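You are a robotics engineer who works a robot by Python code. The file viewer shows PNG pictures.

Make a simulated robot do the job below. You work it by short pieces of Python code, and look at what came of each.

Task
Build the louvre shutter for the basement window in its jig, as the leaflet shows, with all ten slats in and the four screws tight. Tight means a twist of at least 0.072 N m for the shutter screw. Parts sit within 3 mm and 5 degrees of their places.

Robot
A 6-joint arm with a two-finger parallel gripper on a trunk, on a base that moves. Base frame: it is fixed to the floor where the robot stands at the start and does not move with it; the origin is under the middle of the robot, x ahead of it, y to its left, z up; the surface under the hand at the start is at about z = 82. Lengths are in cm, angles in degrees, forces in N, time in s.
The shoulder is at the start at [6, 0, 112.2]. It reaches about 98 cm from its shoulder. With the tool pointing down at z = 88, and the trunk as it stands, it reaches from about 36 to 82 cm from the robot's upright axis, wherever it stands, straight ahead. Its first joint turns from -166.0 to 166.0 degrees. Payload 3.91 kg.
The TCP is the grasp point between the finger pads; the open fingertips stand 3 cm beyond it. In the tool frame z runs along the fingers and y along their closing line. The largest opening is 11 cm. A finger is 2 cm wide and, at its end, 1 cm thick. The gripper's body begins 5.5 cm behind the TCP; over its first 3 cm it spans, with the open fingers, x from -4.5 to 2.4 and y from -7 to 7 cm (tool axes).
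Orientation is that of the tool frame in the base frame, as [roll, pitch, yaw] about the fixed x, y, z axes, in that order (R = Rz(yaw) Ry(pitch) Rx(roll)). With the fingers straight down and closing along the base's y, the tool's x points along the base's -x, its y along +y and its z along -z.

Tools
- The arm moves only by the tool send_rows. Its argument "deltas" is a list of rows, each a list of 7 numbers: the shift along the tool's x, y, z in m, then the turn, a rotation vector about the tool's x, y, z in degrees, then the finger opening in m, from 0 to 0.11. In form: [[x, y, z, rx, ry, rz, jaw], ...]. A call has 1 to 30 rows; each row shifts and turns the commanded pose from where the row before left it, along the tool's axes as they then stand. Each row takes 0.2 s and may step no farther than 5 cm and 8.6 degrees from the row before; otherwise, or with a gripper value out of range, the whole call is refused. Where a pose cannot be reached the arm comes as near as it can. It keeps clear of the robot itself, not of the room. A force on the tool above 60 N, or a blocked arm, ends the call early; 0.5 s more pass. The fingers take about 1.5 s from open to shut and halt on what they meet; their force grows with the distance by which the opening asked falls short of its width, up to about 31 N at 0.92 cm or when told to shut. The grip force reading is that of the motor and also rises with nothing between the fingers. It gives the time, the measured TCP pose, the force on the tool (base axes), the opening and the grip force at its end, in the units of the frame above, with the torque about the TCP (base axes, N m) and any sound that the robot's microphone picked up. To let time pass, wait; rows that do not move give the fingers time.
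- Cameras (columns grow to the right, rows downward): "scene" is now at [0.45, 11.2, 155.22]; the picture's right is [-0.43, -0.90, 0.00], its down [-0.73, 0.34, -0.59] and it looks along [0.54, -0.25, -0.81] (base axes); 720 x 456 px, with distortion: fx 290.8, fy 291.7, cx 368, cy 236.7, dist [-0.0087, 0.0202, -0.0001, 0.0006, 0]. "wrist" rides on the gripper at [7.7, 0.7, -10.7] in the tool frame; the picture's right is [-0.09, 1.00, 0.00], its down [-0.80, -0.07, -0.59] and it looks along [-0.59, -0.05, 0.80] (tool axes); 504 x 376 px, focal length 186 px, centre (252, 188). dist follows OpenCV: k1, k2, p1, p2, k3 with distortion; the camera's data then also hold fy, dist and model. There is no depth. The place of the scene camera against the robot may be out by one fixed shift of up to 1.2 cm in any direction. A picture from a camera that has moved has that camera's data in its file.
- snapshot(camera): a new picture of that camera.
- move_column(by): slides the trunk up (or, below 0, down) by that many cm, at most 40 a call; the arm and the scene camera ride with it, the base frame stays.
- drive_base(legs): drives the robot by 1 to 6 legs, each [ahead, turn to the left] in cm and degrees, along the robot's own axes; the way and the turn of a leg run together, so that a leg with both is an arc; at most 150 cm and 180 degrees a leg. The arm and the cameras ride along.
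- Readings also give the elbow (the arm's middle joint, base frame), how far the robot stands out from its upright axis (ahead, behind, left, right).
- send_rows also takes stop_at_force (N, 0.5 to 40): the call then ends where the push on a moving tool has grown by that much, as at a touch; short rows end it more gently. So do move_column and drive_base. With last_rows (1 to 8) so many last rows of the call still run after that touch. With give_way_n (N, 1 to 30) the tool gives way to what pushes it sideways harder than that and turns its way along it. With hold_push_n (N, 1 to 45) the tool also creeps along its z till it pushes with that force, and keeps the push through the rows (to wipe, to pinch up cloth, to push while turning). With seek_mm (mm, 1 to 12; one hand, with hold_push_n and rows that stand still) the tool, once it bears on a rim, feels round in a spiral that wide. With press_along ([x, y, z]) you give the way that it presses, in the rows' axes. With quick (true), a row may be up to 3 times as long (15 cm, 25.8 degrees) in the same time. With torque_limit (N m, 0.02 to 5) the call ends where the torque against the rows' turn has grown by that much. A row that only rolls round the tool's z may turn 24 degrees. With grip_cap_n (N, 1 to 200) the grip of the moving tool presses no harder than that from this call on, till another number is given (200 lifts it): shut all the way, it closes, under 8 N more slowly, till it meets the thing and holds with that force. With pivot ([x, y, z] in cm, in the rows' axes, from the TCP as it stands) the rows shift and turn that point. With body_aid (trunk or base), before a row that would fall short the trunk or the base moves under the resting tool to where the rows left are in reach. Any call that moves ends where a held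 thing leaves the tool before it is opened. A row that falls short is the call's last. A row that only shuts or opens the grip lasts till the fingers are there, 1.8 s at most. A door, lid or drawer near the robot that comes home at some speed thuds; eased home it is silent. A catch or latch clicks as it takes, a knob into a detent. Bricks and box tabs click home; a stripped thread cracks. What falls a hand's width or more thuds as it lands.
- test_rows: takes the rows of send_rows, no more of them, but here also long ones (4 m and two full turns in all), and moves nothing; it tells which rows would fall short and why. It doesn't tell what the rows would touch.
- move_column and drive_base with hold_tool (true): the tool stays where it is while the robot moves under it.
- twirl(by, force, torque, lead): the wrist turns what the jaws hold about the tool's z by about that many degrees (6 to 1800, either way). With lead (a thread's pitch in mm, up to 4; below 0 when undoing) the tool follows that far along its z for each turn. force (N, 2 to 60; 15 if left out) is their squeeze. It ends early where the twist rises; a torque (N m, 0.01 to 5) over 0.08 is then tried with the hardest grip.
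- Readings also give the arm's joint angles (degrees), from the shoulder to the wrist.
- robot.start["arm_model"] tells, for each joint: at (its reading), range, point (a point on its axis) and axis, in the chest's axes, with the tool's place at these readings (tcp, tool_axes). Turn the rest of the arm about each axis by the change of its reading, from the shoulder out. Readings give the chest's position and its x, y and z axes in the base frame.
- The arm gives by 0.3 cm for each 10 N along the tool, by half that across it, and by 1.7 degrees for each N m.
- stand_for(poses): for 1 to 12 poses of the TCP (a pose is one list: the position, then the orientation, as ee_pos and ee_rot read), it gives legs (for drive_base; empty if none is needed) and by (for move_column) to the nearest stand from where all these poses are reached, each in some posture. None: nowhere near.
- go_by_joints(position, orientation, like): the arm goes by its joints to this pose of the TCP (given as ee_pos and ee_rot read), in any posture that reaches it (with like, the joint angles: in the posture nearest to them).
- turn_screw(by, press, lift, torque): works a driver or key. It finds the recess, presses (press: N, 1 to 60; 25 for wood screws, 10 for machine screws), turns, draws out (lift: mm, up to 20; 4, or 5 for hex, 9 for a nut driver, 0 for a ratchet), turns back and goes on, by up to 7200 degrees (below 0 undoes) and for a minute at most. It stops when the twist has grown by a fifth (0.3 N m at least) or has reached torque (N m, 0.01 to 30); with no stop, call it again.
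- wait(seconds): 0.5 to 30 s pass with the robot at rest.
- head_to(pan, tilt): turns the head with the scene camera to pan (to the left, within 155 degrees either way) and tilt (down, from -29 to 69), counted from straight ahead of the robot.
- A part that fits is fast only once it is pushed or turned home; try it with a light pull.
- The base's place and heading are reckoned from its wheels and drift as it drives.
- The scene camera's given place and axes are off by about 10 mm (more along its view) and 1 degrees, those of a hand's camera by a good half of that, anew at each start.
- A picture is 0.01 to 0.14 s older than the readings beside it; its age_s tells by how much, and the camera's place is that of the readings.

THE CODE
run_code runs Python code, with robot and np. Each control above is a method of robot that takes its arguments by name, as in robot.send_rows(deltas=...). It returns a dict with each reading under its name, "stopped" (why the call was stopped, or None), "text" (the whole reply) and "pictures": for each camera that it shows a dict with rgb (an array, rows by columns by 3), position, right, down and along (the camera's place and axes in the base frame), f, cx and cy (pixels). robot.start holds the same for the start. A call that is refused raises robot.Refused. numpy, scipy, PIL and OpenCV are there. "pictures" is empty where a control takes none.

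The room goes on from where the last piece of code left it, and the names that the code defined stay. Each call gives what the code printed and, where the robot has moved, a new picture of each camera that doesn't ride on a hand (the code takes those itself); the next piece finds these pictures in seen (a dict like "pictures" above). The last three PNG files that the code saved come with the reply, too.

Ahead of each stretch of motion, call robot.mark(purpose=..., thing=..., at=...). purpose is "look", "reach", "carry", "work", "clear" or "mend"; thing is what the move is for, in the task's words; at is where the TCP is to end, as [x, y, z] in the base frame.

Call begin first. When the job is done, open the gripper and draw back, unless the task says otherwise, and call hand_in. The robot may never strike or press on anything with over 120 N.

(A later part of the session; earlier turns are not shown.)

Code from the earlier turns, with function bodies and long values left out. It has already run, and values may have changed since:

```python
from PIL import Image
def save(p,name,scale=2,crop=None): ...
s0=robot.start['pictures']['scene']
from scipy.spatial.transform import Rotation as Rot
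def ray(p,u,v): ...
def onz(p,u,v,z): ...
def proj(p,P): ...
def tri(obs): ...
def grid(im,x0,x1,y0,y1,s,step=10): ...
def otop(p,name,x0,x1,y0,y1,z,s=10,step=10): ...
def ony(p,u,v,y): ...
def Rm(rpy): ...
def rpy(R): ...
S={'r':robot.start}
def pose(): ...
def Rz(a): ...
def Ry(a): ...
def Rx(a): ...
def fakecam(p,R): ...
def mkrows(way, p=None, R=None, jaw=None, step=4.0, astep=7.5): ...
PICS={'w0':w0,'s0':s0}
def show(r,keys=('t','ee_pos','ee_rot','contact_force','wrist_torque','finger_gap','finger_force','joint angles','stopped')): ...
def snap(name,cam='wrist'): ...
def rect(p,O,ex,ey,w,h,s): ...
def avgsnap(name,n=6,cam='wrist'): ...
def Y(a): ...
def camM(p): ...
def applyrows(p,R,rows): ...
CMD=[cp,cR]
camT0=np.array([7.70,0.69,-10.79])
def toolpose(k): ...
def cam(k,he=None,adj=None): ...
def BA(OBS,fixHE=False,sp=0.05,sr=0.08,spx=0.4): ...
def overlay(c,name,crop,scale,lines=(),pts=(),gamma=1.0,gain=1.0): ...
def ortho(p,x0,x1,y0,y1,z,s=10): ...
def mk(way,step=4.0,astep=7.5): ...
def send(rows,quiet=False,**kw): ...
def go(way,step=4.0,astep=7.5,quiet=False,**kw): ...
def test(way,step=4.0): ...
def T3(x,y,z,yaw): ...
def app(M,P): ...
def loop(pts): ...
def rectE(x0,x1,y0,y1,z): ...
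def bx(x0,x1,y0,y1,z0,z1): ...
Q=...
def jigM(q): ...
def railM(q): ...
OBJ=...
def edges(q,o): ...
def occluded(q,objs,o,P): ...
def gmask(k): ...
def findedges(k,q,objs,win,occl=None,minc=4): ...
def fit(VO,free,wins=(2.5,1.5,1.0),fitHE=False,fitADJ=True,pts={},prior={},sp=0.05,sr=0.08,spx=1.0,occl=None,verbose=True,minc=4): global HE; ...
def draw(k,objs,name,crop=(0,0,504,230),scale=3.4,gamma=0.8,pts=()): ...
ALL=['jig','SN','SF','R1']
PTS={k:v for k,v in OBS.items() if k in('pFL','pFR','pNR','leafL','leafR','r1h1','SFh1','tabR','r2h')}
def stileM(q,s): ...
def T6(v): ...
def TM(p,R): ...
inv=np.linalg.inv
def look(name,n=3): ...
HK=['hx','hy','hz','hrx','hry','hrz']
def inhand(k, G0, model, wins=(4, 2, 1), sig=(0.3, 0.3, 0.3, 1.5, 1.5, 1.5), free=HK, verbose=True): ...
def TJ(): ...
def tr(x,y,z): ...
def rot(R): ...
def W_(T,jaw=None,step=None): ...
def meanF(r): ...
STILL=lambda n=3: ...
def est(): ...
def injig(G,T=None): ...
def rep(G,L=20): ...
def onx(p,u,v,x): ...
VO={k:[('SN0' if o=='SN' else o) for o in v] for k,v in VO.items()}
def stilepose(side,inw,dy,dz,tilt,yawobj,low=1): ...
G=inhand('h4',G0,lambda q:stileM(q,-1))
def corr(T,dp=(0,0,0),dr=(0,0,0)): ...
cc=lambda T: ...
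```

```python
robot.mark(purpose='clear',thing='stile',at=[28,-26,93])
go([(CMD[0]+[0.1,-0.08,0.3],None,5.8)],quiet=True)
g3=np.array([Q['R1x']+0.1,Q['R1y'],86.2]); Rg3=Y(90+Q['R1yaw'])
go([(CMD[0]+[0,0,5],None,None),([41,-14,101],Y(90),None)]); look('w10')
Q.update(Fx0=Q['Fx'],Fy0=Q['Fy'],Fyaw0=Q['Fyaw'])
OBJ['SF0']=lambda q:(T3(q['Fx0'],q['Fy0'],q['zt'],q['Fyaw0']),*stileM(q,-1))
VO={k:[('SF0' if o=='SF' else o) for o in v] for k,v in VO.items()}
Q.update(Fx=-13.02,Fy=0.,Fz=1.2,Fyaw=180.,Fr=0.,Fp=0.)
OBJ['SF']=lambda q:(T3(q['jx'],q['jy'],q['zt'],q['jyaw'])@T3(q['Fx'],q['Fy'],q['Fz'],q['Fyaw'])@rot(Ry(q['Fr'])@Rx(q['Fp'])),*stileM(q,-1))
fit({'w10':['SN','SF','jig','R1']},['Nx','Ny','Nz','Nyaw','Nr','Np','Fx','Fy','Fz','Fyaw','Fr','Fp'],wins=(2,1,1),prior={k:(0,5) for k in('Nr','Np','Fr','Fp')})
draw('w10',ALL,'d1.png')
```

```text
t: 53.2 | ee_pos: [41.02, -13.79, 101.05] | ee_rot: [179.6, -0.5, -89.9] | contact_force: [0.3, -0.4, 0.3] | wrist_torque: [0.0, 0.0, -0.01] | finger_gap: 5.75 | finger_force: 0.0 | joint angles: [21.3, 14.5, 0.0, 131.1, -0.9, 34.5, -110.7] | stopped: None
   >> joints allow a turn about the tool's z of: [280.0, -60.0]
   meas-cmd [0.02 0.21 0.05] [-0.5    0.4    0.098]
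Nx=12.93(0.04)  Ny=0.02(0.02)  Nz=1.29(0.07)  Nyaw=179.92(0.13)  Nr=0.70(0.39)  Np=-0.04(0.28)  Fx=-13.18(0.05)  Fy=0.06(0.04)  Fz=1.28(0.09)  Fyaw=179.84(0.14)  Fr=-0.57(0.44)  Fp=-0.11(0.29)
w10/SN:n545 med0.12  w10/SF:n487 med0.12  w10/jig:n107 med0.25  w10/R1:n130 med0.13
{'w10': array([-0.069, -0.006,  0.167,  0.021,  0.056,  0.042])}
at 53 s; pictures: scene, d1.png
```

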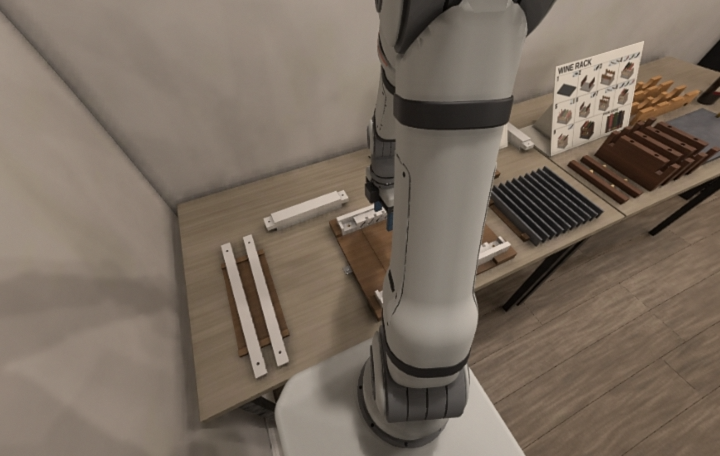

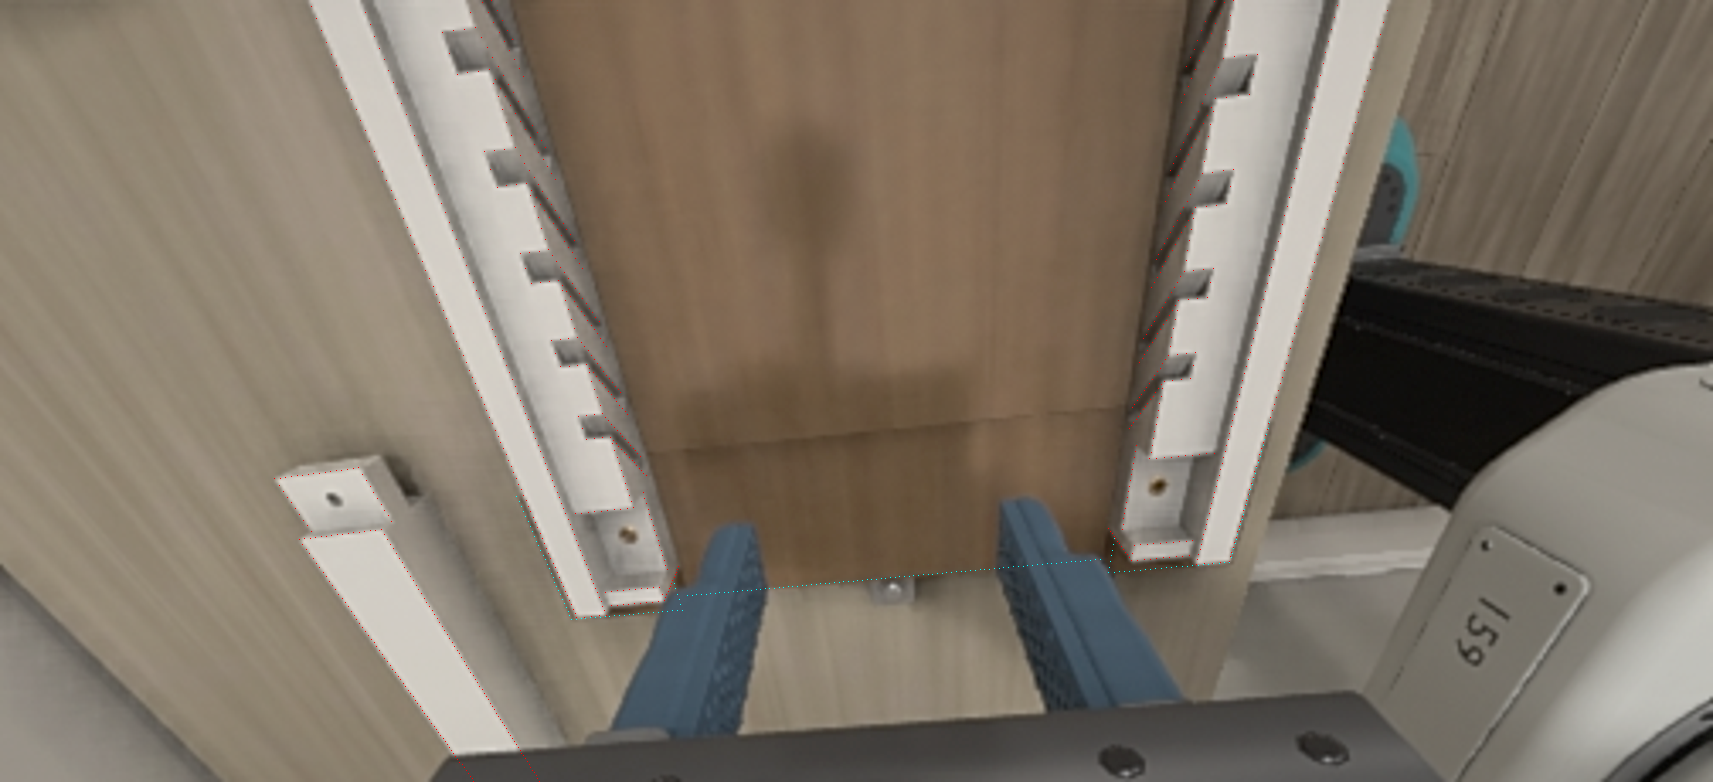

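```python
Q.update(Nr=0.,Np=0.,Fr=0.,Fp=0.,Nz=1.22,Fz=1.22)
VO['w10']=['SN','SF','jig','R1']
robot.mark(purpose='reach',thing='rail',at=list(g3))
go([(g3+[-2,-1,8],Rg3,None),(g3+[0,0,4],None,None,2.5),(g3,None,None,2.0)]); look('w11',4)
VO['w11']=['R1']
Q['jzp']=1.15
fr=[k for k in Q if k not in ['zt','jcx','jcy','jzc','rz0','shb','Nr','Np','Fr','Fp']+HK]
PT=fit(VO,fr,wins=(1.5,1.0),fitHE=True,pts=PTS)
draw('w11',ALL,'d1.png')
```

```text
t: 56.0 | ee_pos: [65.03, 0.62, 86.32] | ee_rot: [180.0, 0.1, -88.2] | contact_force: [-0.2, -0.3, -0.2] | wrist_torque: [0.03, 0.0, -0.02] | finger_gap: 5.75 | finger_force: 0.1 | joint angles: [-0.5, 51.5, 0.0, 91.3, 0.1, 37.2, -91.3] | stopped: None
   >> joints allow a turn about the tool's z of: [260.0, -80.0]
   meas-cmd [-0.191  0.011  0.12 ] [ 0.1    0.003 -0.066]
jx=40.67(0.03)  jy=-25.89(0.02)  jyaw=0.29(0.05)  ja=20.01(0.02)  jb=15.00(0.02)  jw=1.95(0.01)  jly=5.04(0.02)  jlx=4.02(0.02)  jzp=1.06(0.06)  jzb=2.44(0.06)  sL=20.02(0.02)  sW=4.03(0.01)  sH=4.03(0.05)  stw=1.42(0.01)  shc=3.24(0.05)  ste=0.79(0.01)  sLc=15.19(0.02)  shp=1.63(0.06)  rL=10.95(0.02)  rW=1.99(0.00)  rH=3.82(0.05)  rT=13.56(0.02)  rz1=2.99(0.05)  Nx=12.96(0.02)  Ny=0.06(0.03)  Nyaw=179.95(0.05)  Fx=-13.12(0.04)  Fy=0.07(0.04)  Fyaw=179.93(0.09)  R1x=65.12(0.02)  R1y=0.61(0.03)  R1yaw=1.86(0.06)  s0=-11.61(0.02)  sp=2.80(0.00)  sw=0.92(0.01)  sd=1.01(0.00)  slean=45.74(0.19)  Nz=1.19(0.03)  Nx0=73.07(0.02)  Ny0=-4.52(0.03)  Nyaw0=-1.08(0.05)  Fx0=80.14(0.03)  Fy0=-0.93(0.03)  Fyaw0=1.64(0.06)  Fz=1.26(0.05)
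HE [-0.037 -0.534 -0.196 -0.038 -0.371  0.432 -0.03 ] [0.026 0.02  0.051 0.031 0.04  0.049 0.091]
w0/jig:n344 med0.12  w0/SN0:n206 med0.13  w0/SF0:n156 med0.13  w0/R1:n171 med0.13  w1/jig:n395 med0.13  w1/SN0:n282 med0.13  w1/SF0:n287 med0.13  w1/R1:n219 med0.13  w2/SN0:n97 med0.13  w2/SF0:n177 med0.12  w3/jig:n309 med0.12  w4/jig:n383 med0.13  w5/jig:n403 med0.12  w5/SN0:n222 med0.12  w5/SF0:n333 med0.12  w5/R1:n24 med0.13  w6/jig:n260 med0.12  w6/SN0:n444 med0.13  w6/SF0:n345 med0.13  w6/R1:n103 med0.12  w7/SN0:n341 med0.12  w7/SF0:n523 med0.13  w7/R1:n284 med0.12  w8/SN:n414 med0.13  w8/jig:n283 med0.12  w8/R1:n103 med0.12  w8/SF0:n328 med0.12  w9/SF0:n308 med0.13  w9/R1:n198 med0.12  w10/SN:n547 med0.12  w10/SF:n490 med0.12  w10/jig:n107 med0.26  w10/R1:n130 med0.12  w11/R1:n208 med0.12
{'w0': array([ 0.018,  0.002,  0.009, -0.047,  0.015, -0.023]), 'w1': array([ 0.014, -0.048, -0.023, -0.012, -0.043,  0.   ]), 'w2': array([-0.083,  0.001, -0.088, -0.042,  0.094,  0.116]), 'w3': array([ 0.099,  0.016,  0.011, -0.027, -0.098,  0.002]), 'w4': array([ 0.014,  0.022, -0.03 ,  0.018,  0.   ,  0.039]), 'w5': array([-0.034,  0.002, -0.006,  0.005, -0.04 , -0.034]), 'w6': array([-0.018, -0.026, -0.024, -0.003,  0.018,  0.006]), 'w7': array([ 0.018, -0.004, -0.024, -0.02 ,  0.024,  0.011]), 'w8': array([-0.034, -0.054,  0.038, -0.023,  0.052, -0.13 ]), 'w9': array([ 0.032,  0.076, -0.015,  0.03 , -0.014, -0.015]), 'w10': array([-0.016,  0.015,  0.12 ,  0.001,  0.088,  0.065]), 'w11': array([-0.01 , -0.   ,  0.031, -0.012, -0.001, -0.044])}
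at 56 s; pictures: scene, d1.png
```

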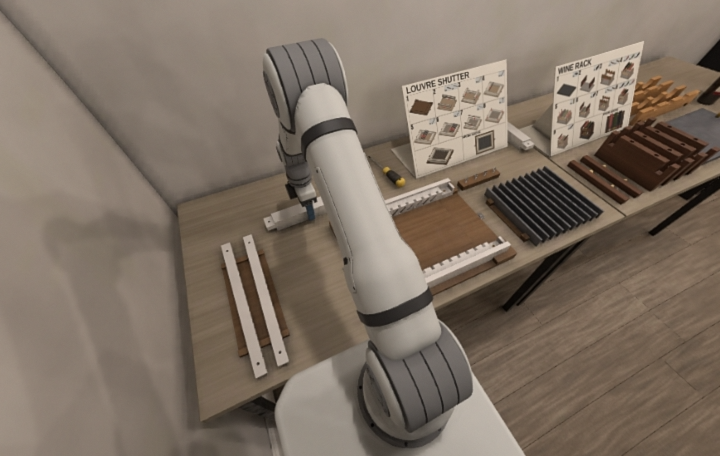

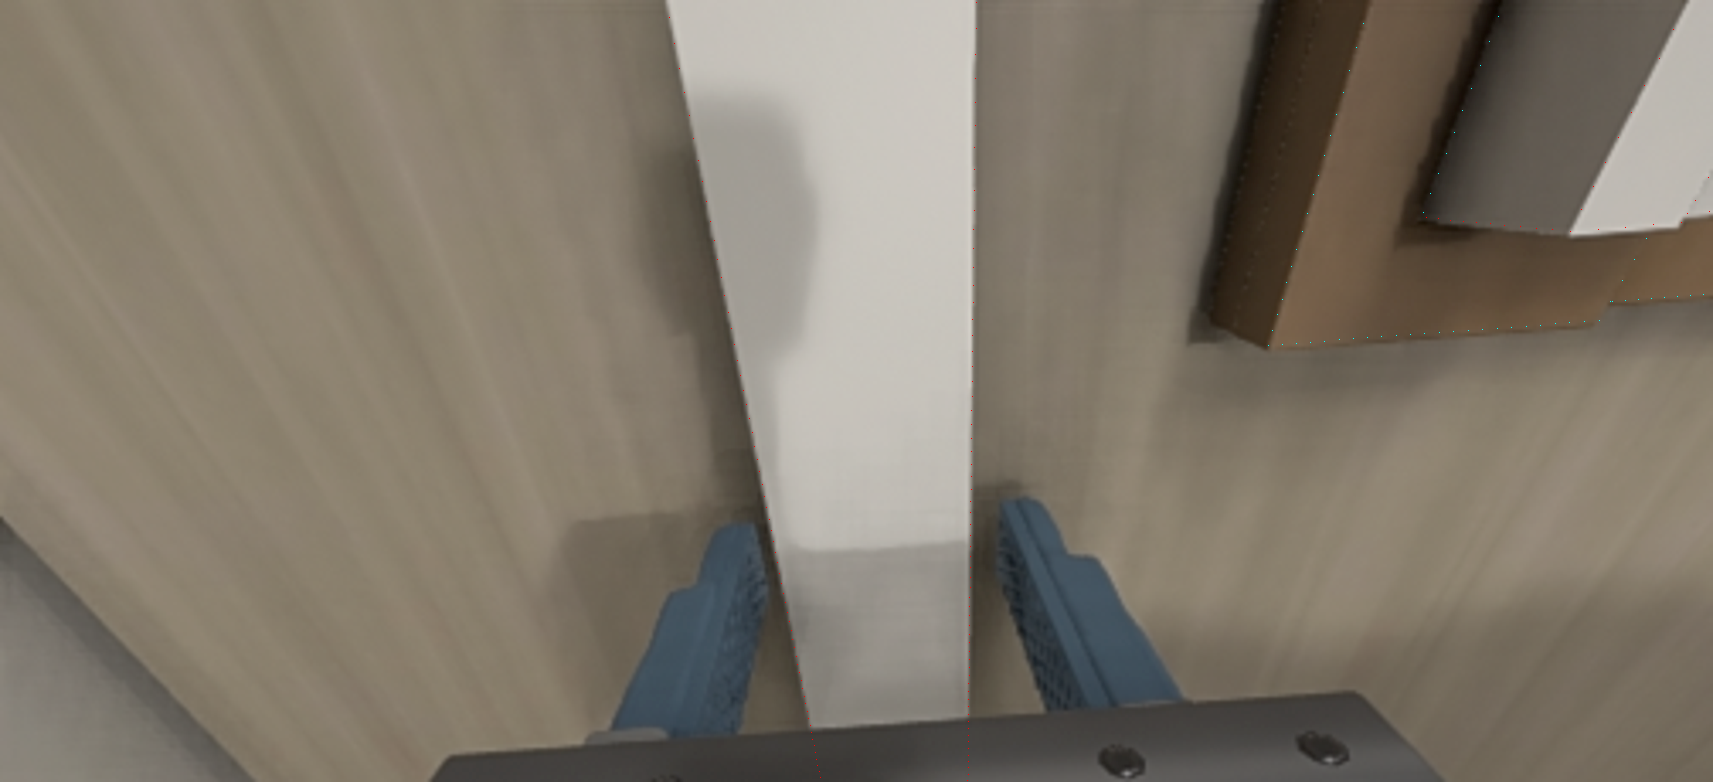

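```python
def onplane(c,u,v,M,axis,val):
    o,d=ray(c,u,v); Mi=inv(M); o=app(Mi,o); d=Mi[:3,:3]@d; return o+d*(val-o[axis])/d[axis]
MR=OBJ['R1'](Q)[0]
for uv in((1192,352),(1222,100),(1146,362),(1245,388)): print(onplane(cam('w7'),uv[0]/5+100,uv[1]/5,MR,0,2.0))
Q['rz0']=1.4
TS=TJ()@T3(-0.08,0.06,1.22,-0.05)
G0=inv(TM(*cam('w11')['tool']))@MR
# rail frame: long axis local y. In place: local +y points to the far stile.
def railpose(side,dx,dy,dep,pitch,roll):
    # reference: the far tenon's bottom edge on the outer side; dep: its depth under the pocket's rim; dx, dy: gaps to far wall and outer pocket wall
    return TS@tr(13.55-dx,side*(19.2-dy),3.2-dep)@rot(Ry(pitch)@Rx(-side*roll))@tr(-13.55,-side*2.0,-1.4)@rot(Rz(-90))
TA=railpose(1,0.25,0.25,-1.6,3.5,8)@inv(G0); print(TA[:3,3],rpy(TA[:3,:3]))
way=[(g3+[0,0,2],None,None,1.0),(g3+[-2,0,8],None,None),(TA[:3,3]+[3,1,3],Y(10),None),W_(TA)]
test(way)
```

```text
[  2.    -11.199   1.447]
[  2.    -13.538   1.489]
[  2.    -10.956  -0.176]
[  2.    -10.982   3.09 ]
[40.454 -8.362 92.025] [-171.962   -3.421 -179.905]
every row is in reach
at 56 s; pictures: scene
```

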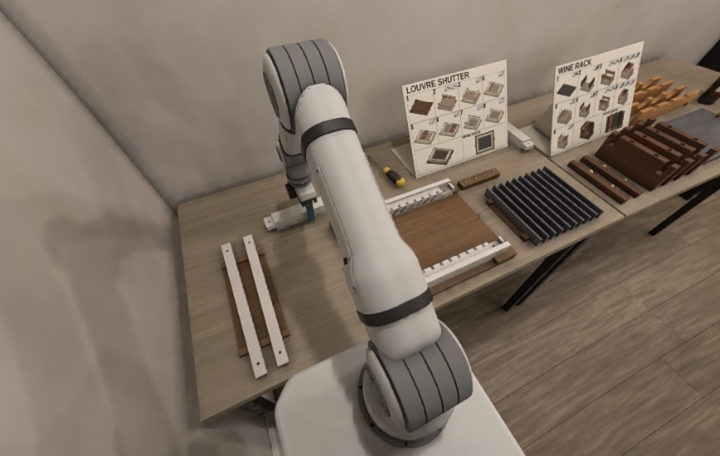

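```python
go([(None,None,0.0)])
robot.mark(purpose='carry',thing='rail',at=[40.5,-8.6,87.7])
go(way); look('h5'); G=inhand('h5',G0,railM,free=['hx','hrz'])
def repS(G,pts):
    M=inv(TS)@est()@G; print('   obj',M[:3,3],rpy(M[:3,:3]),[app(M,p) for p in pts]); return M
RP=[(-2,13.55,1.4),(-2,-13.55,1.4)]
repS(G,RP)
draw('h5',['H','SN','SF','jig'],'d1.png')
```

```text
t: 57.9 | ee_pos: [65.01, 0.58, 86.3] | ee_rot: [179.9, 0.1, -88.2] | contact_force: [-0.4, 0.5, 0.8] | wrist_torque: [0.0, 0.02, 0.02] | finger_gap: 3.98 | finger_force: 30.6 | joint angles: [-0.5, 51.5, 0.0, 91.3, 0.1, 37.2, -91.3] | stopped: None
   >> mean force: [-0.11, 0.1, -0.09] / joints allow a turn about the tool's z of: [260.0, -80.0]
   meas-cmd [-0.211 -0.029  0.1  ] [ 0.097  0.103 -0.066]
t: 61.8 | ee_pos: [40.2, -8.75, 92.55] | ee_rot: [-171.6, -3.7, -179.5] | contact_force: [-0.9, -0.1, -1.6] | wrist_torque: [-0.03, 0.01, 0.02] | finger_gap: 3.98 | finger_force: 31.4 | joint angles: [9.2, 25.6, 0.0, 136.0, -23.6, 22.3, 12.3] | stopped: None
   >> joints allow a turn about the tool's z of: [160.0, -180.0]
   meas-cmd [-0.254 -0.388  0.525] [-0.363  0.277  0.427]
hx=-0.08(0.01)  hrz=0.03(0.13)
h5/H:n132 med0.25
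   obj [-0.551 16.477  5.04 ] [ -3.803  -8.298 -89.031] [array([13.026, 18.758,  5.245]), array([-14.015,  18.56 ,   7.023])]
at 62 s; pictures: scene, d1.png
```

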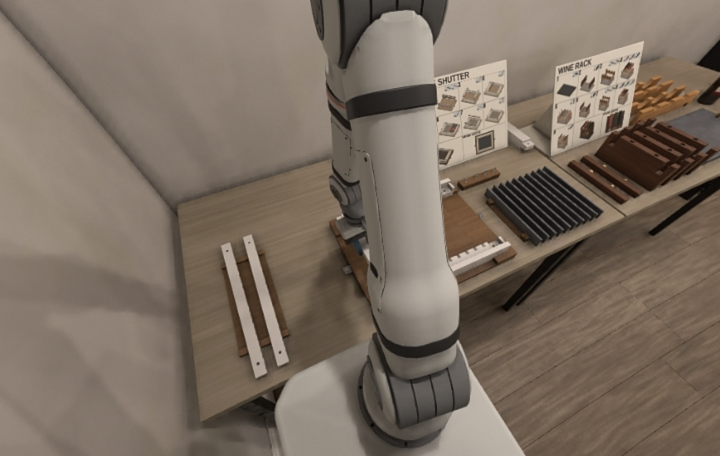

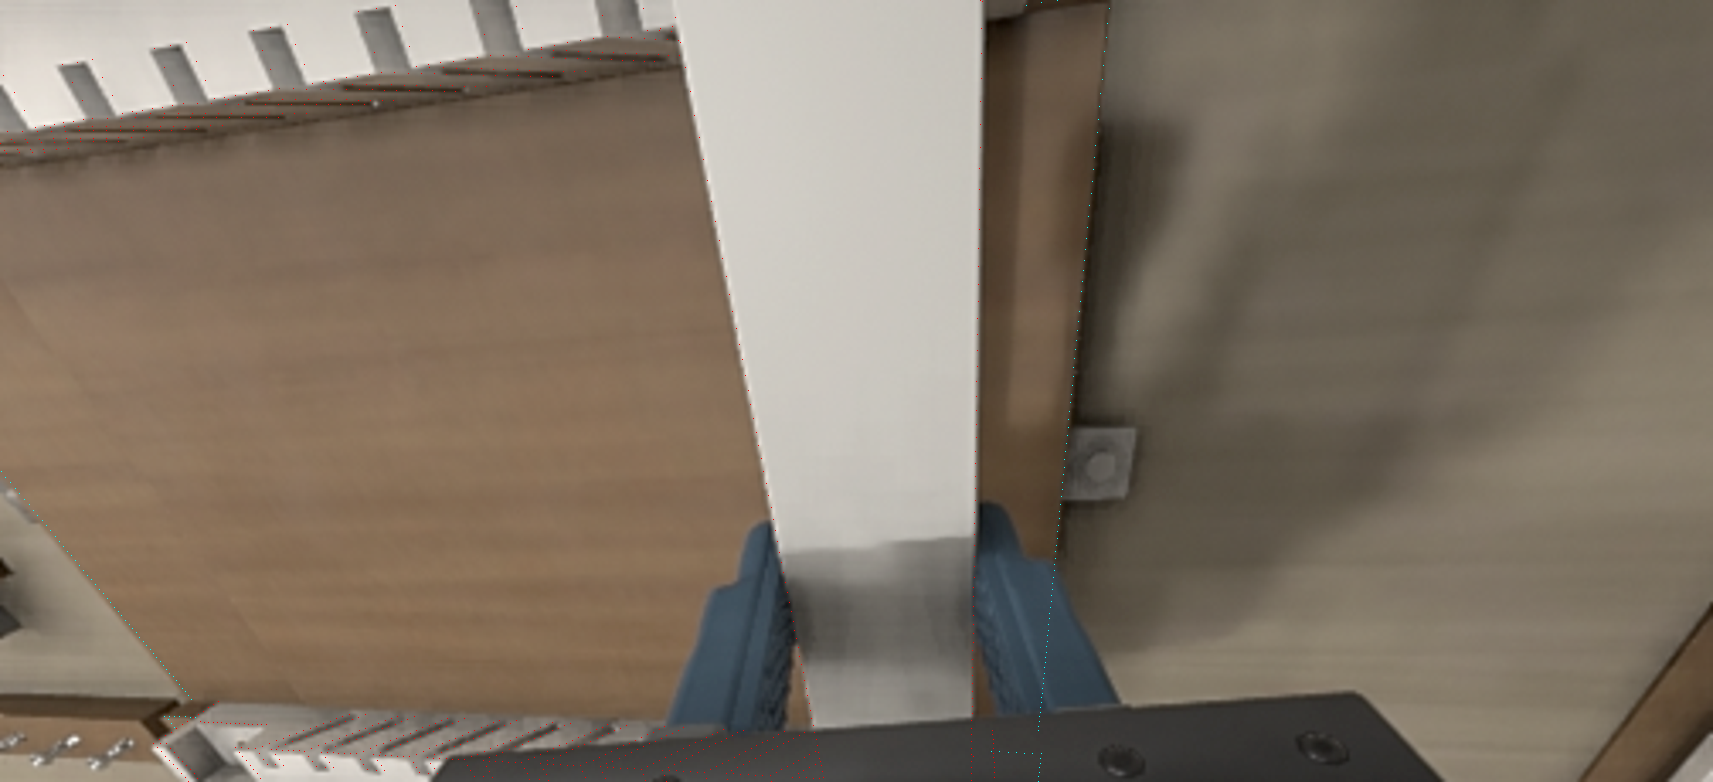

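```python
print('cam-implied',PICS['h5']['position']-CMD[1]@camT0-CMD[0])
r=go([W_(railpose(1,0.25,0.25,-0.3,3.5,8)@inv(G),None,0.7)]+STILL(2),stop_at_force=10); repS(G,RP)
look('h6'); print('cam-implied',PICS['h6']['position']-CMD[1]@camT0-CMD[0]); print(r['text'])
fit({'h6':['SN','SF','jig']},[],wins=(2.5,1.5,1),sp=0.1,sr=0.15)
M=inv(TS)@TM(*cam('h6')['tool'])@G; print(rpy(M[:3,:3]),[app(M,p) for p in RP])
```

```text
cam-implied [-0.196 -0.309  0.546]
t: 62.8 | ee_pos: [40.23, -8.62, 91.17] | ee_rot: [-171.8, -3.7, -180.0] | contact_force: [0.7, -0.1, -1.9] | wrist_torque: [0.04, -0.01, 0.01] | finger_gap: 3.98 | finger_force: 31.0 | joint angles: [9.2, 27.8, 0.0, 135.8, -25.6, 20.6, 14.9] | stopped: None
   >> mean force: [-0.23, 0.08, -1.61] / joints allow a turn about the tool's z of: [160.0, -180.0]
   meas-cmd [-0.225 -0.177  0.433] [-0.16   0.284 -0.051]
   obj [-0.529 16.556  3.574] [ -3.836  -8.169 -89.609] [array([13.07 , 18.698,  3.776]), array([-13.971,  18.771,   5.57 ])]
cam-implied [-0.137 -0.182  0.296]
t: 62.8
ee_pos: [40.23, -8.62, 91.17]
ee_rot: [-171.8, -3.7, -180.0]
contact_force: [0.7, -0.1, -1.9]
mean force: [-0.23, 0.08, -1.61]
wrist_torque: [0.04, -0.01, 0.01]
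finger_gap: 3.98
finger_force: 31.0
joint angles: [9.2, 27.8, 0.0, 135.8, -25.6, 20.6, 14.9]
elbow: [27.6, -3.3, 145.89]
joints allow a turn about the tool's z of: [160.0, -180.0]
trunk travel left (down, up): [-54.7, 6.3]
robot x, y, heading: [0.05, 0.03, 0.1]
stands out: [46.9, 26.0, 26.3, 26.3]
chest position: [0.03, 0.07, 112.19]
chest axes: [[1.0, 0.0, -0.0002], [0.0, 1.0, 0.0], [0.0002, 0.0, 1.0]]
head pan, tilt: [-25.2, 53.8]

h6/SN:n268 med0.13  h6/SF:n649 med0.13  h6/jig:n152 med0.15
{'h6': array([ 0.025, -0.052, -0.049, -0.163,  0.069,  0.028])}
[ -3.907  -8.332 -89.57 ] [array([13.089, 18.641,  3.706]), array([-13.949,  18.706,   5.534])]
at 63 s; pictures: scene
```

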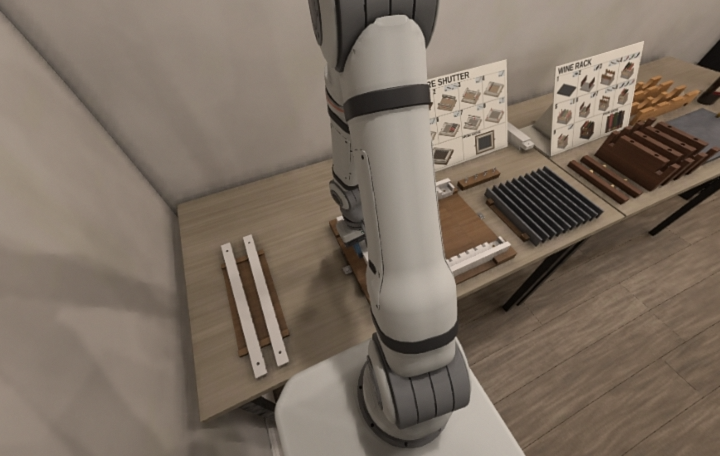

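```python
OFF=[np.zeros(3),np.eye(3)]
def setoff(k=None,w=1.0):
    T=TM(*cam(k)['tool']) if k else est()
    OFF[0]=(1-w)*OFF[0]+w*(CMD[0]-T[:3,3])
    OFF[1]=Rot.from_rotvec((1-w)*Rot.from_matrix(OFF[1]).as_rotvec()+w*Rot.from_matrix(CMD[1]@T[:3,:3].T).as_rotvec()).as_matrix()
    print('   OFF',OFF[0],Rot.from_matrix(OFF[1]).as_rotvec(degrees=True))
def A_(T,jaw=None,step=None): return W_(TM(T[:3,3]+OFF[0],OFF[1]@T[:3,:3]),jaw,step)
setoff('h6')
Gi=inv(G)
r=go([A_(railpose(1,0.25,0.25,0.3,3.5,8)@Gi,None,0.3),A_(railpose(1,-0.05,0.25,0.3,3.5,8)@Gi,None,0.1)]+STILL(),stop_at_force=10); repS(G,RP)
```

```text
OFF [ 0.187  0.258 -0.301] [ 0.351 -0.365  0.115]
t: 65.0 | ee_pos: [40.89, -8.33, 90.19] | ee_rot: [-172.1, -3.1, -179.9] | contact_force: [-2.0, 0.3, -2.6] | wrist_torque: [0.04, 0.06, 0.06] | finger_gap: 3.98 | finger_force: 30.2 | joint angles: [8.7, 29.5, 0.0, 135.3, -26.3, 19.1, 16.2] | stopped: None
   >> mean force: [-1.79, 0.05, -1.75] / joints allow a turn about the tool's z of: [150.0, -190.0]
   meas-cmd [-0.051 -0.146  0.354] [-0.211  0.049 -0.084]
   obj [ 0.112 16.875  2.617] [ -3.248  -7.828 -89.478] [array([13.701, 19.066,  2.969]), array([-13.357,  19.029,   4.49 ])]
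at 65 s; pictures: scene
```

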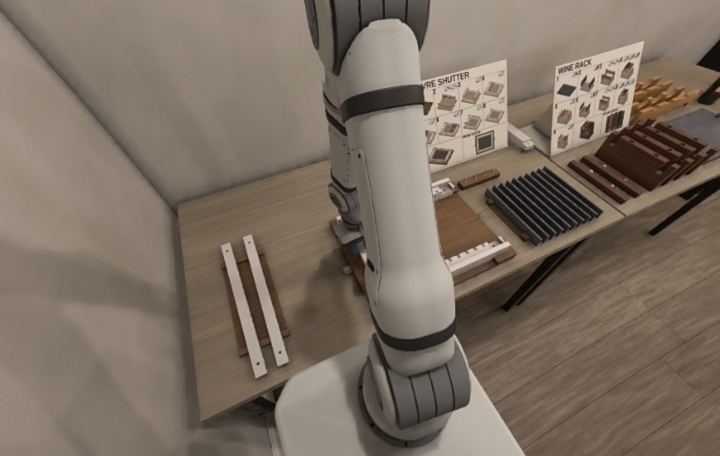

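```python
r=go([A_(railpose(1,-0.09,0.25,0.33,0,8)@Gi,None,0.2),A_(railpose(1,-0.06,-0.03,0.33,0,8)@Gi,None,0.1)]+STILL(),stop_at_force=10); repS(G,RP)
```

```text
t: 67.4 | ee_pos: [40.52, -8.15, 89.26] | ee_rot: [-172.2, 0.1, -179.9] | contact_force: [-4.4, -4.2, -2.6] | wrist_torque: [-0.12, 0.07, -0.03] | finger_gap: 3.98 | finger_force: 31.0 | joint angles: [8.8, 30.0, 0.0, 137.5, -34.8, 13.6, 25.0] | stopped: None
   >> mean force: [-5.16, -4.14, -1.77] / joints allow a turn about the tool's z of: [150.0, -200.0]
   meas-cmd [-0.21  -0.245  0.277] [-0.122  0.349 -0.075]
   obj [-0.021 17.045  1.755] [ -0.046  -7.782 -89.966] [array([13.528, 19.223,  2.861]), array([-13.572,  19.209,   2.882])]
at 67 s; pictures: scene
```

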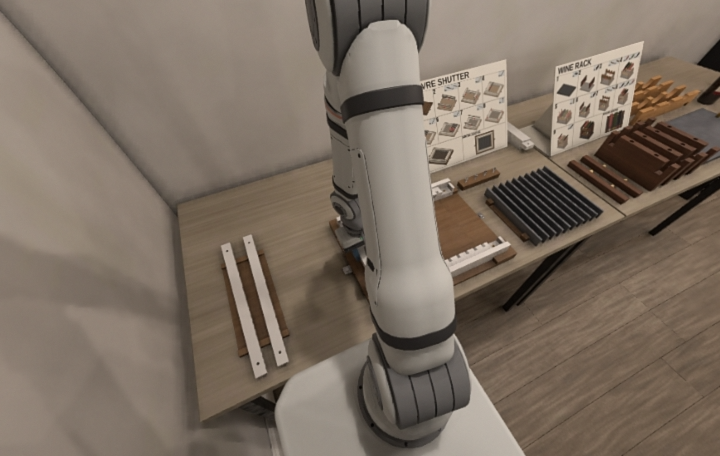

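```python
r=go([A_(railpose(1,0.04,-0.03,0.33,0,0)@Gi,None,0.15),A_(railpose(1,0.04,0.03,0.8,0,0)@Gi,None,0.2),A_(railpose(1,0.04,0.05,1.75,0,0)@Gi,None,0.25)]+STILL(),stop_at_force=12); repS(G,RP)
```

```text
t: 70.4 | ee_pos: [40.47, -8.57, 87.7] | ee_rot: [179.9, 0.1, -179.9] | contact_force: [-1.7, 0.6, 2.7] | wrist_torque: [-0.01, 0.07, 0.01] | finger_gap: 3.98 | finger_force: 30.2 | joint angles: [14.0, 32.6, 0.0, 136.4, 0.5, 11.0, -14.6] | stopped: None
   >> mean force: [-0.66, -0.29, 2.15] / joints allow a turn about the tool's z of: [190.0, -160.0]
   meas-cmd [-0.162 -0.156  0.385] [-0.222  0.324 -0.065]
   obj [ 0.037 17.258  0.13 ] [  0.032   0.089 -89.921] [array([13.583, 19.275,  1.54 ]), array([-13.517,  19.237,   1.525])]
at 70 s; pictures: scene
```

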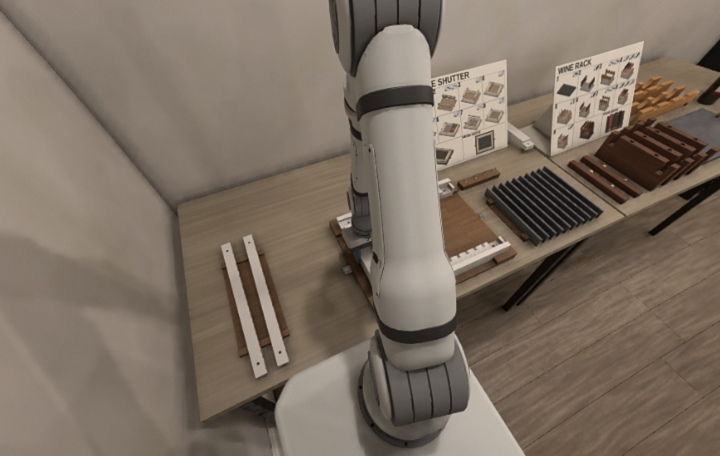

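```python
robot.mark(purpose='clear',thing='rail',at=[42,-14,103])
go([(CMD[0]+[0,0,0.12],None,5.8)],quiet=True)
go([(CMD[0]+[0,0,5],None,None),([44,-13,104],Y(0),None)]); look('w12')
Q.update(Lx=0.,Ly=17.2,Lz=0.2,Lyaw=-90.)
OBJ['RL']=lambda q:(TS@T3(q['Lx'],q['Ly'],q['Lz'],q['Lyaw']),*railM(q))
draw('w12',['RL','SN','SF','jig'],'d1.png')
print(tri([(cam('w4'),1381/3,573/3),(cam('w5'),1308/3,523/3),(cam('w10'),1484/3.4,545/3.4)]))
print(tri([(cam('w4'),1435/3,613/3),(cam('w5'),1356/3,558/3),(cam('w10'),1561/3.4,588/3.4)]))
for uv in((690,1020),(720,950),(800,895),(920,850),(1180,920),(1310,1138),(715,1138)): print(uv,onz(s0,uv[0]/2.5,uv[1]/2.5,94))
otop(cam('w3'),'o1.png',25,90,-100,-45,85.8,18,5)
```

```text
t: 72.8 | ee_pos: [43.97, -13.18, 104.3] | ee_rot: [179.9, 0.2, -179.8] | contact_force: [-0.2, -0.1, -1.1] | wrist_torque: [0.0, -0.01, 0.03] | finger_gap: 5.78 | finger_force: 0.0 | joint angles: [19.1, 13.3, 0.0, 125.5, 0.2, 41.0, -19.5] | stopped: None
   >> joints allow a turn about the tool's z of: [190.0, -150.0]
   meas-cmd [-0.03 -0.18  0.3 ] [ 0.1 -0.2  0.2]
(array([16.798, -7.107, 89.45 ]), [array([0.9, 0.2]), array([-0.5,  0.1]), array([-0.4, -0.6])])
(array([17.132, -7.322, 93.126]), [array([0.1, 0. ]), array([0.3, 0.2]), array([-0.6, -0.3])])
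(690, 1020) [13.239 23.751 94.   ]
(720, 950) [16.816 20.49  94.   ]
(800, 895) [17.986 13.576 94.   ]
(920, 850) [17.102  3.368 94.   ]
(1180, 920) [  3.543 -12.811  94.   ]
(1310, 1138) [-11.055 -12.279  94.   ]
(715, 1138) [ 5.814 23.939 94.   ]
at 73 s; pictures: scene, d1.png, o1.png
```

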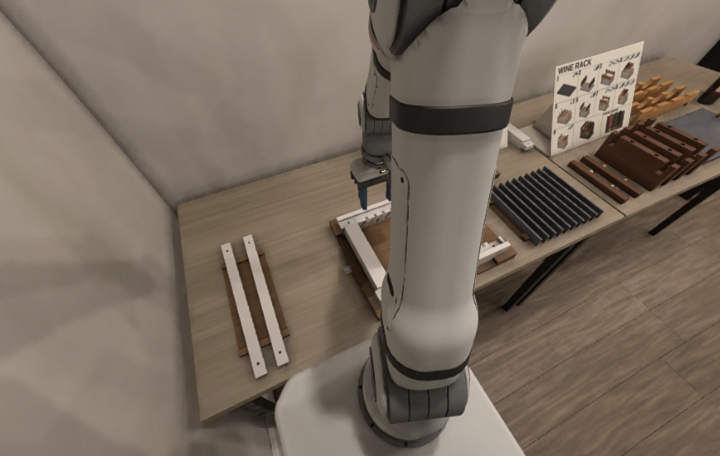

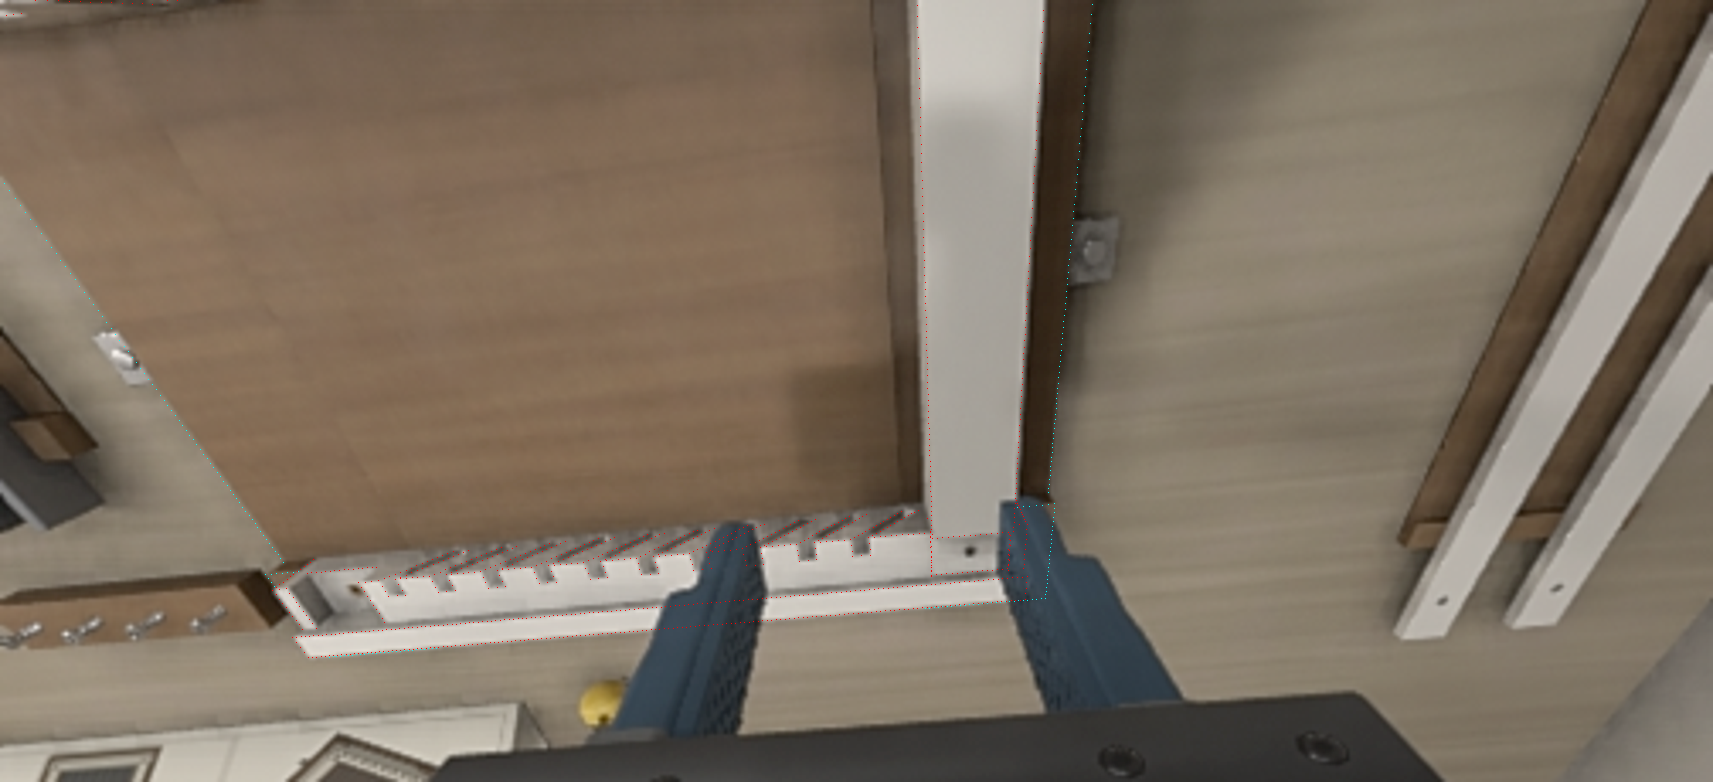

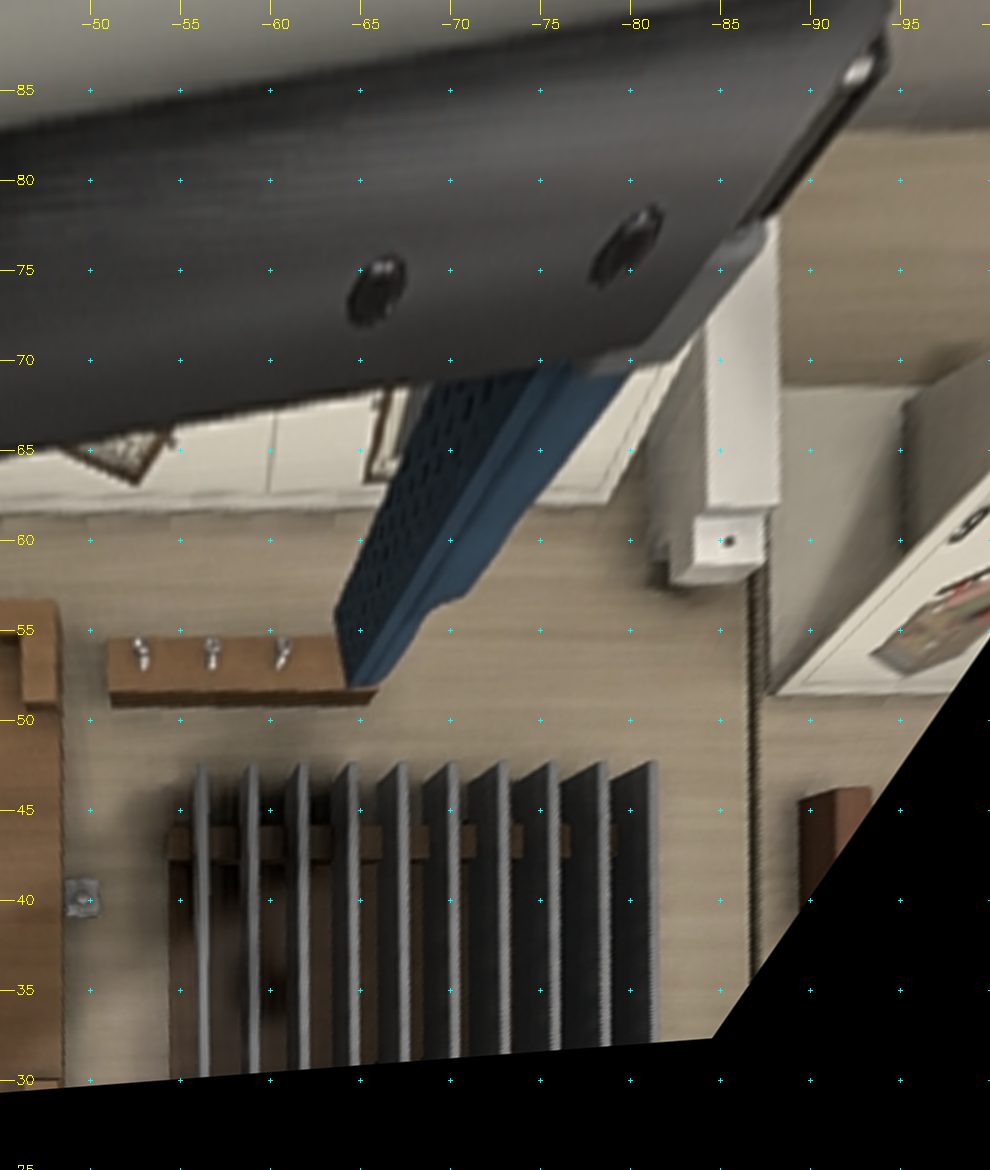

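```python
for k,uvs in (('w10',[(1380/3.4,690/3.4),(1450/3.4,510/3.4)]),('w5',[(1238/3,600/3),(1290/3,490/3)]),('w4',[(1358/3,700/3),(1365/3,545/3)])):
    print(k,[onx(cam(k),u,v,16.) for u,v in uvs])
print('leg foot',onz(s0,505,307,0),onz(s0,519,303,0),onz(s0,652,233,0),'leg top',onx(s0,585,245,26))
print('base',[onz(cam('h4'),u/3.4,v/3.4,20) for u,v in((1120,262),(1290,275),(1318,340))])
Q.update(R2x=72.8,R2y=-86.2,R2yaw=90.)
OBJ['R2']=lambda q:(T3(q['R2x'],q['R2y'],q['zt'],q['R2yaw']),*railM(q))
fit({'w2':['R2'],'w3':['R2']},['R2x','R2y','R2yaw'],wins=(3,2,1),fitADJ=False)
Image.fromarray(np.hstack([draw('w2',['R2'],None,(0,0,130,130),6),draw('w3',['R2'],None,(0,130,130,260),6)])).save('d1.png')
c=cam('w3'); print('wine corner',onz(c,172/3,440/3,82.4)); print('louvre edge',[ony(cam('w2'),u/3,v/3,-81.36) for u,v in((271,77),(345,325),(438,590))])
print('wine top',tri([(cam('w2'),47/3,669/3),(s0,1390/2.5,165/2.5)]), ony(cam('w2'),47/3,669/3,-91.8))
save(seen['scene'] if 'scene' in seen else s0,'d2.png',4,crop=(440,30,720,330))
```

```text
w10 [array([16.   ,  2.394, 87.653]), array([16.   , -7.149, 86.607])]
w5 [array([16.   ,  0.735, 87.255]), array([16.   , -7.704, 86.737])]
w4 [array([16.   ,  9.847, 87.51 ]), array([16.   , -7.189, 87.019])]
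leg foot [ 26.381 -86.161   0.   ] [ 24.889 -94.952   0.   ] [  26.296 -208.297    0.   ] leg top [  26.    -107.209   48.727]
base [array([ -0.895, -24.899,  20.   ]), array([-20.076, -21.732,  20.   ]), array([-25.301, -14.484,  20.   ])]
R2x=72.89(0.01)  R2y=-86.43(0.03)  R2yaw=90.31(0.17)
w2/R2:n213 med0.24  w3/R2:n81 med0.75
wine corner [ 53.367 -91.74   82.4  ]
louvre edge [array([ 65.033, -81.36 ,  82.473]), array([ 70.298, -81.36 ,  91.559]), array([ 79.012, -81.36 , 104.106])]
wine top (array([ 70.019, -93.824, 108.243]), [array([ 2.1, -0.1]), array([0.6, 0.1])]) [ 68.378 -91.8   108.414]
at 73 s; pictures: d1.png, d2.png
```

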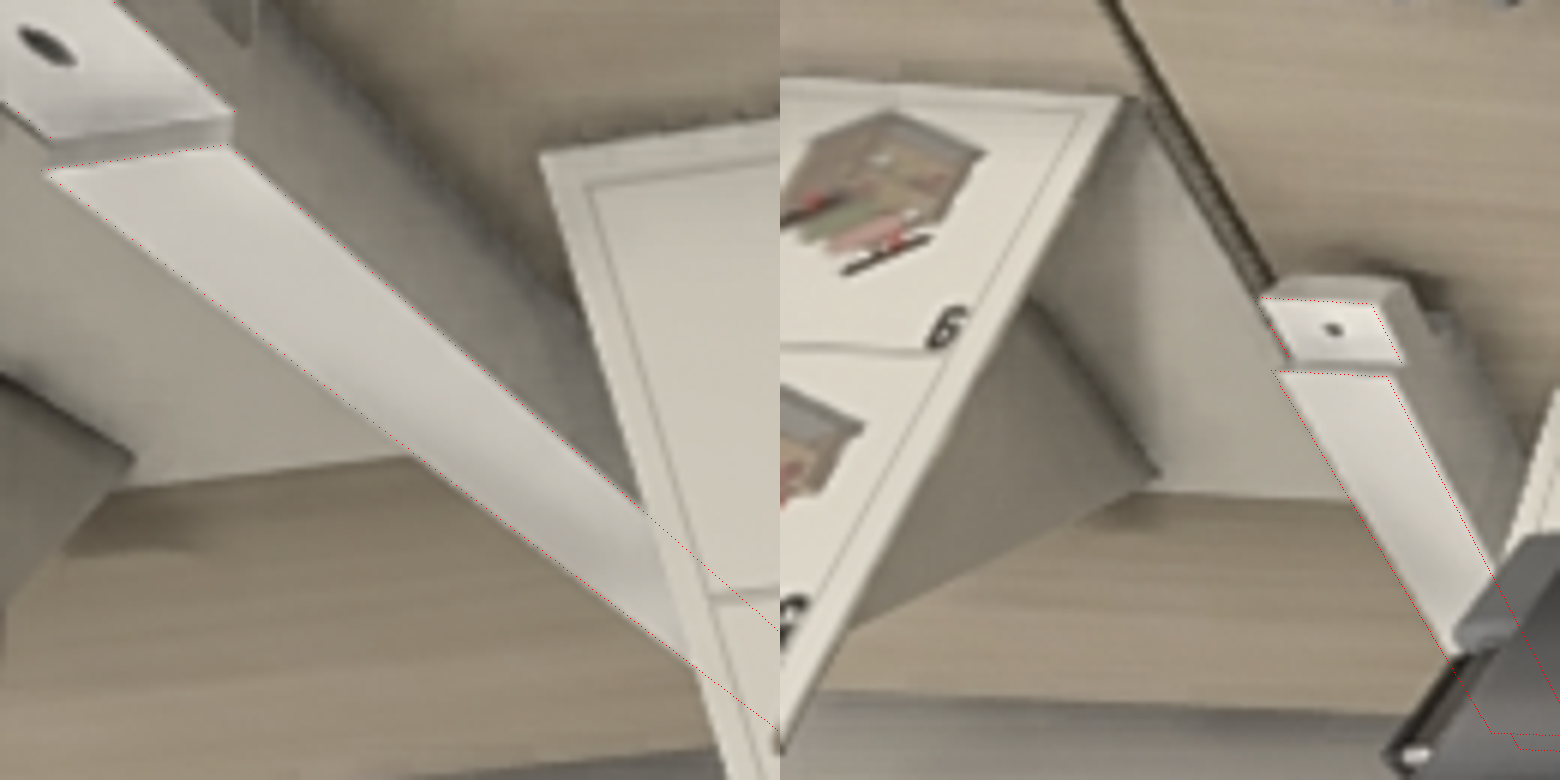

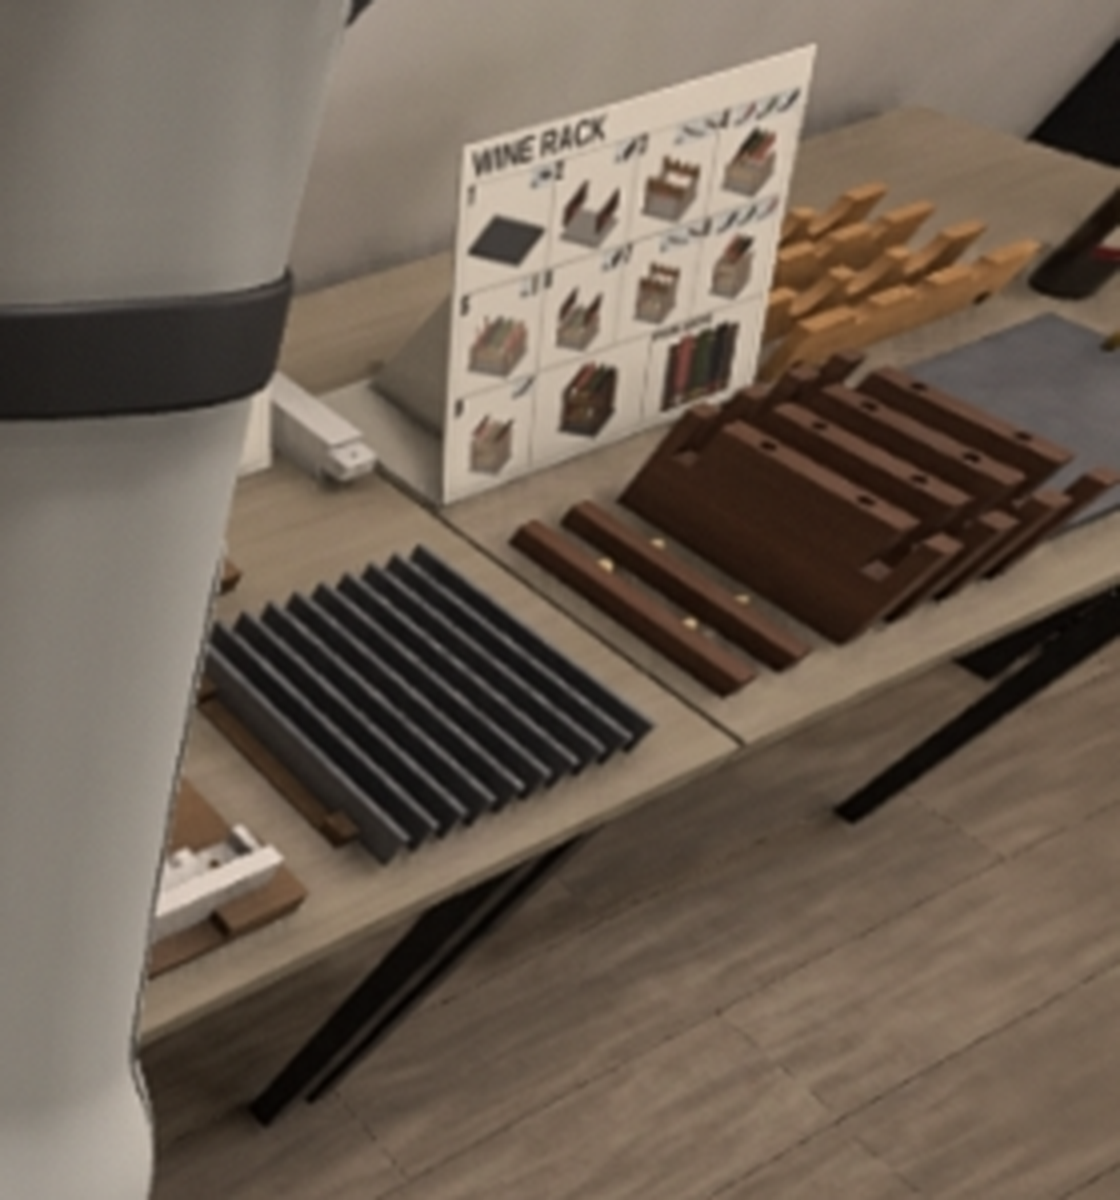

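```python
def simlegs(x,y,h,legs):
    for d,a in legs:
        for i in range(100):
            h+=a/200; x+=d/100*np.cos(np.radians(h)); y+=d/100*np.sin(np.radians(h)); h+=a/200
        print(round(x,1),round(y,1),round(h,1))
    sh=np.array([x+6*np.cos(np.radians(h)),y+6*np.sin(np.radians(h))]); print('shoulder',sh,np.linalg.norm(sh-[72.9,-87.7]))
legs=[[-16,0],[12,-88],[40,0],[11.5,74]]
simlegs(0,0,0.1,legs)
robot.mark(purpose='reach',thing='rail',at=[72.9,-87.6,86.2])
r=robot.drive_base(legs=legs); S['r']=r; print(r['text'])
CMD[0],CMD[1]=pose()
look('w13'); draw('w13',['RL','SN','SF','jig','R2'],'d1.png',(0,0,504,376),3)
```

```text
-16.0 -0.0 0.1
-8.2 -7.6 -87.9
-6.7 -47.5 -87.9
0.0 -55.8 -13.9
shoulder [  5.871 -57.286] 73.60646847121994
t: 84.5
ee_pos: [39.78, -79.29, 104.38]
ee_rot: [179.9, 0.0, 167.8]
contact_force: [0.4, -0.4, -0.5]
wrist_torque: [0.01, -0.03, 0.0]
finger_gap: 5.78
finger_force: 0.1
joint angles: [19.1, 13.4, 0.0, 125.3, 0.2, 41.3, -19.4]
elbow: [16.35, -65.16, 150.51]
trunk travel left (down, up): [-54.7, 6.3]
robot x, y, heading: [-0.37, -57.09, -12.5]
stands out: [49.7, 26.0, 26.3, 26.3]
chest position: [-0.51, -56.99, 112.23]
chest axes: [[0.9767, -0.2147, -0.0003], [0.2147, 0.9767, -0.0001], [0.0003, 0.0, 1.0]]
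head pan, tilt: [-25.2, 53.8]
at 85 s; pictures: scene, d1.png
```

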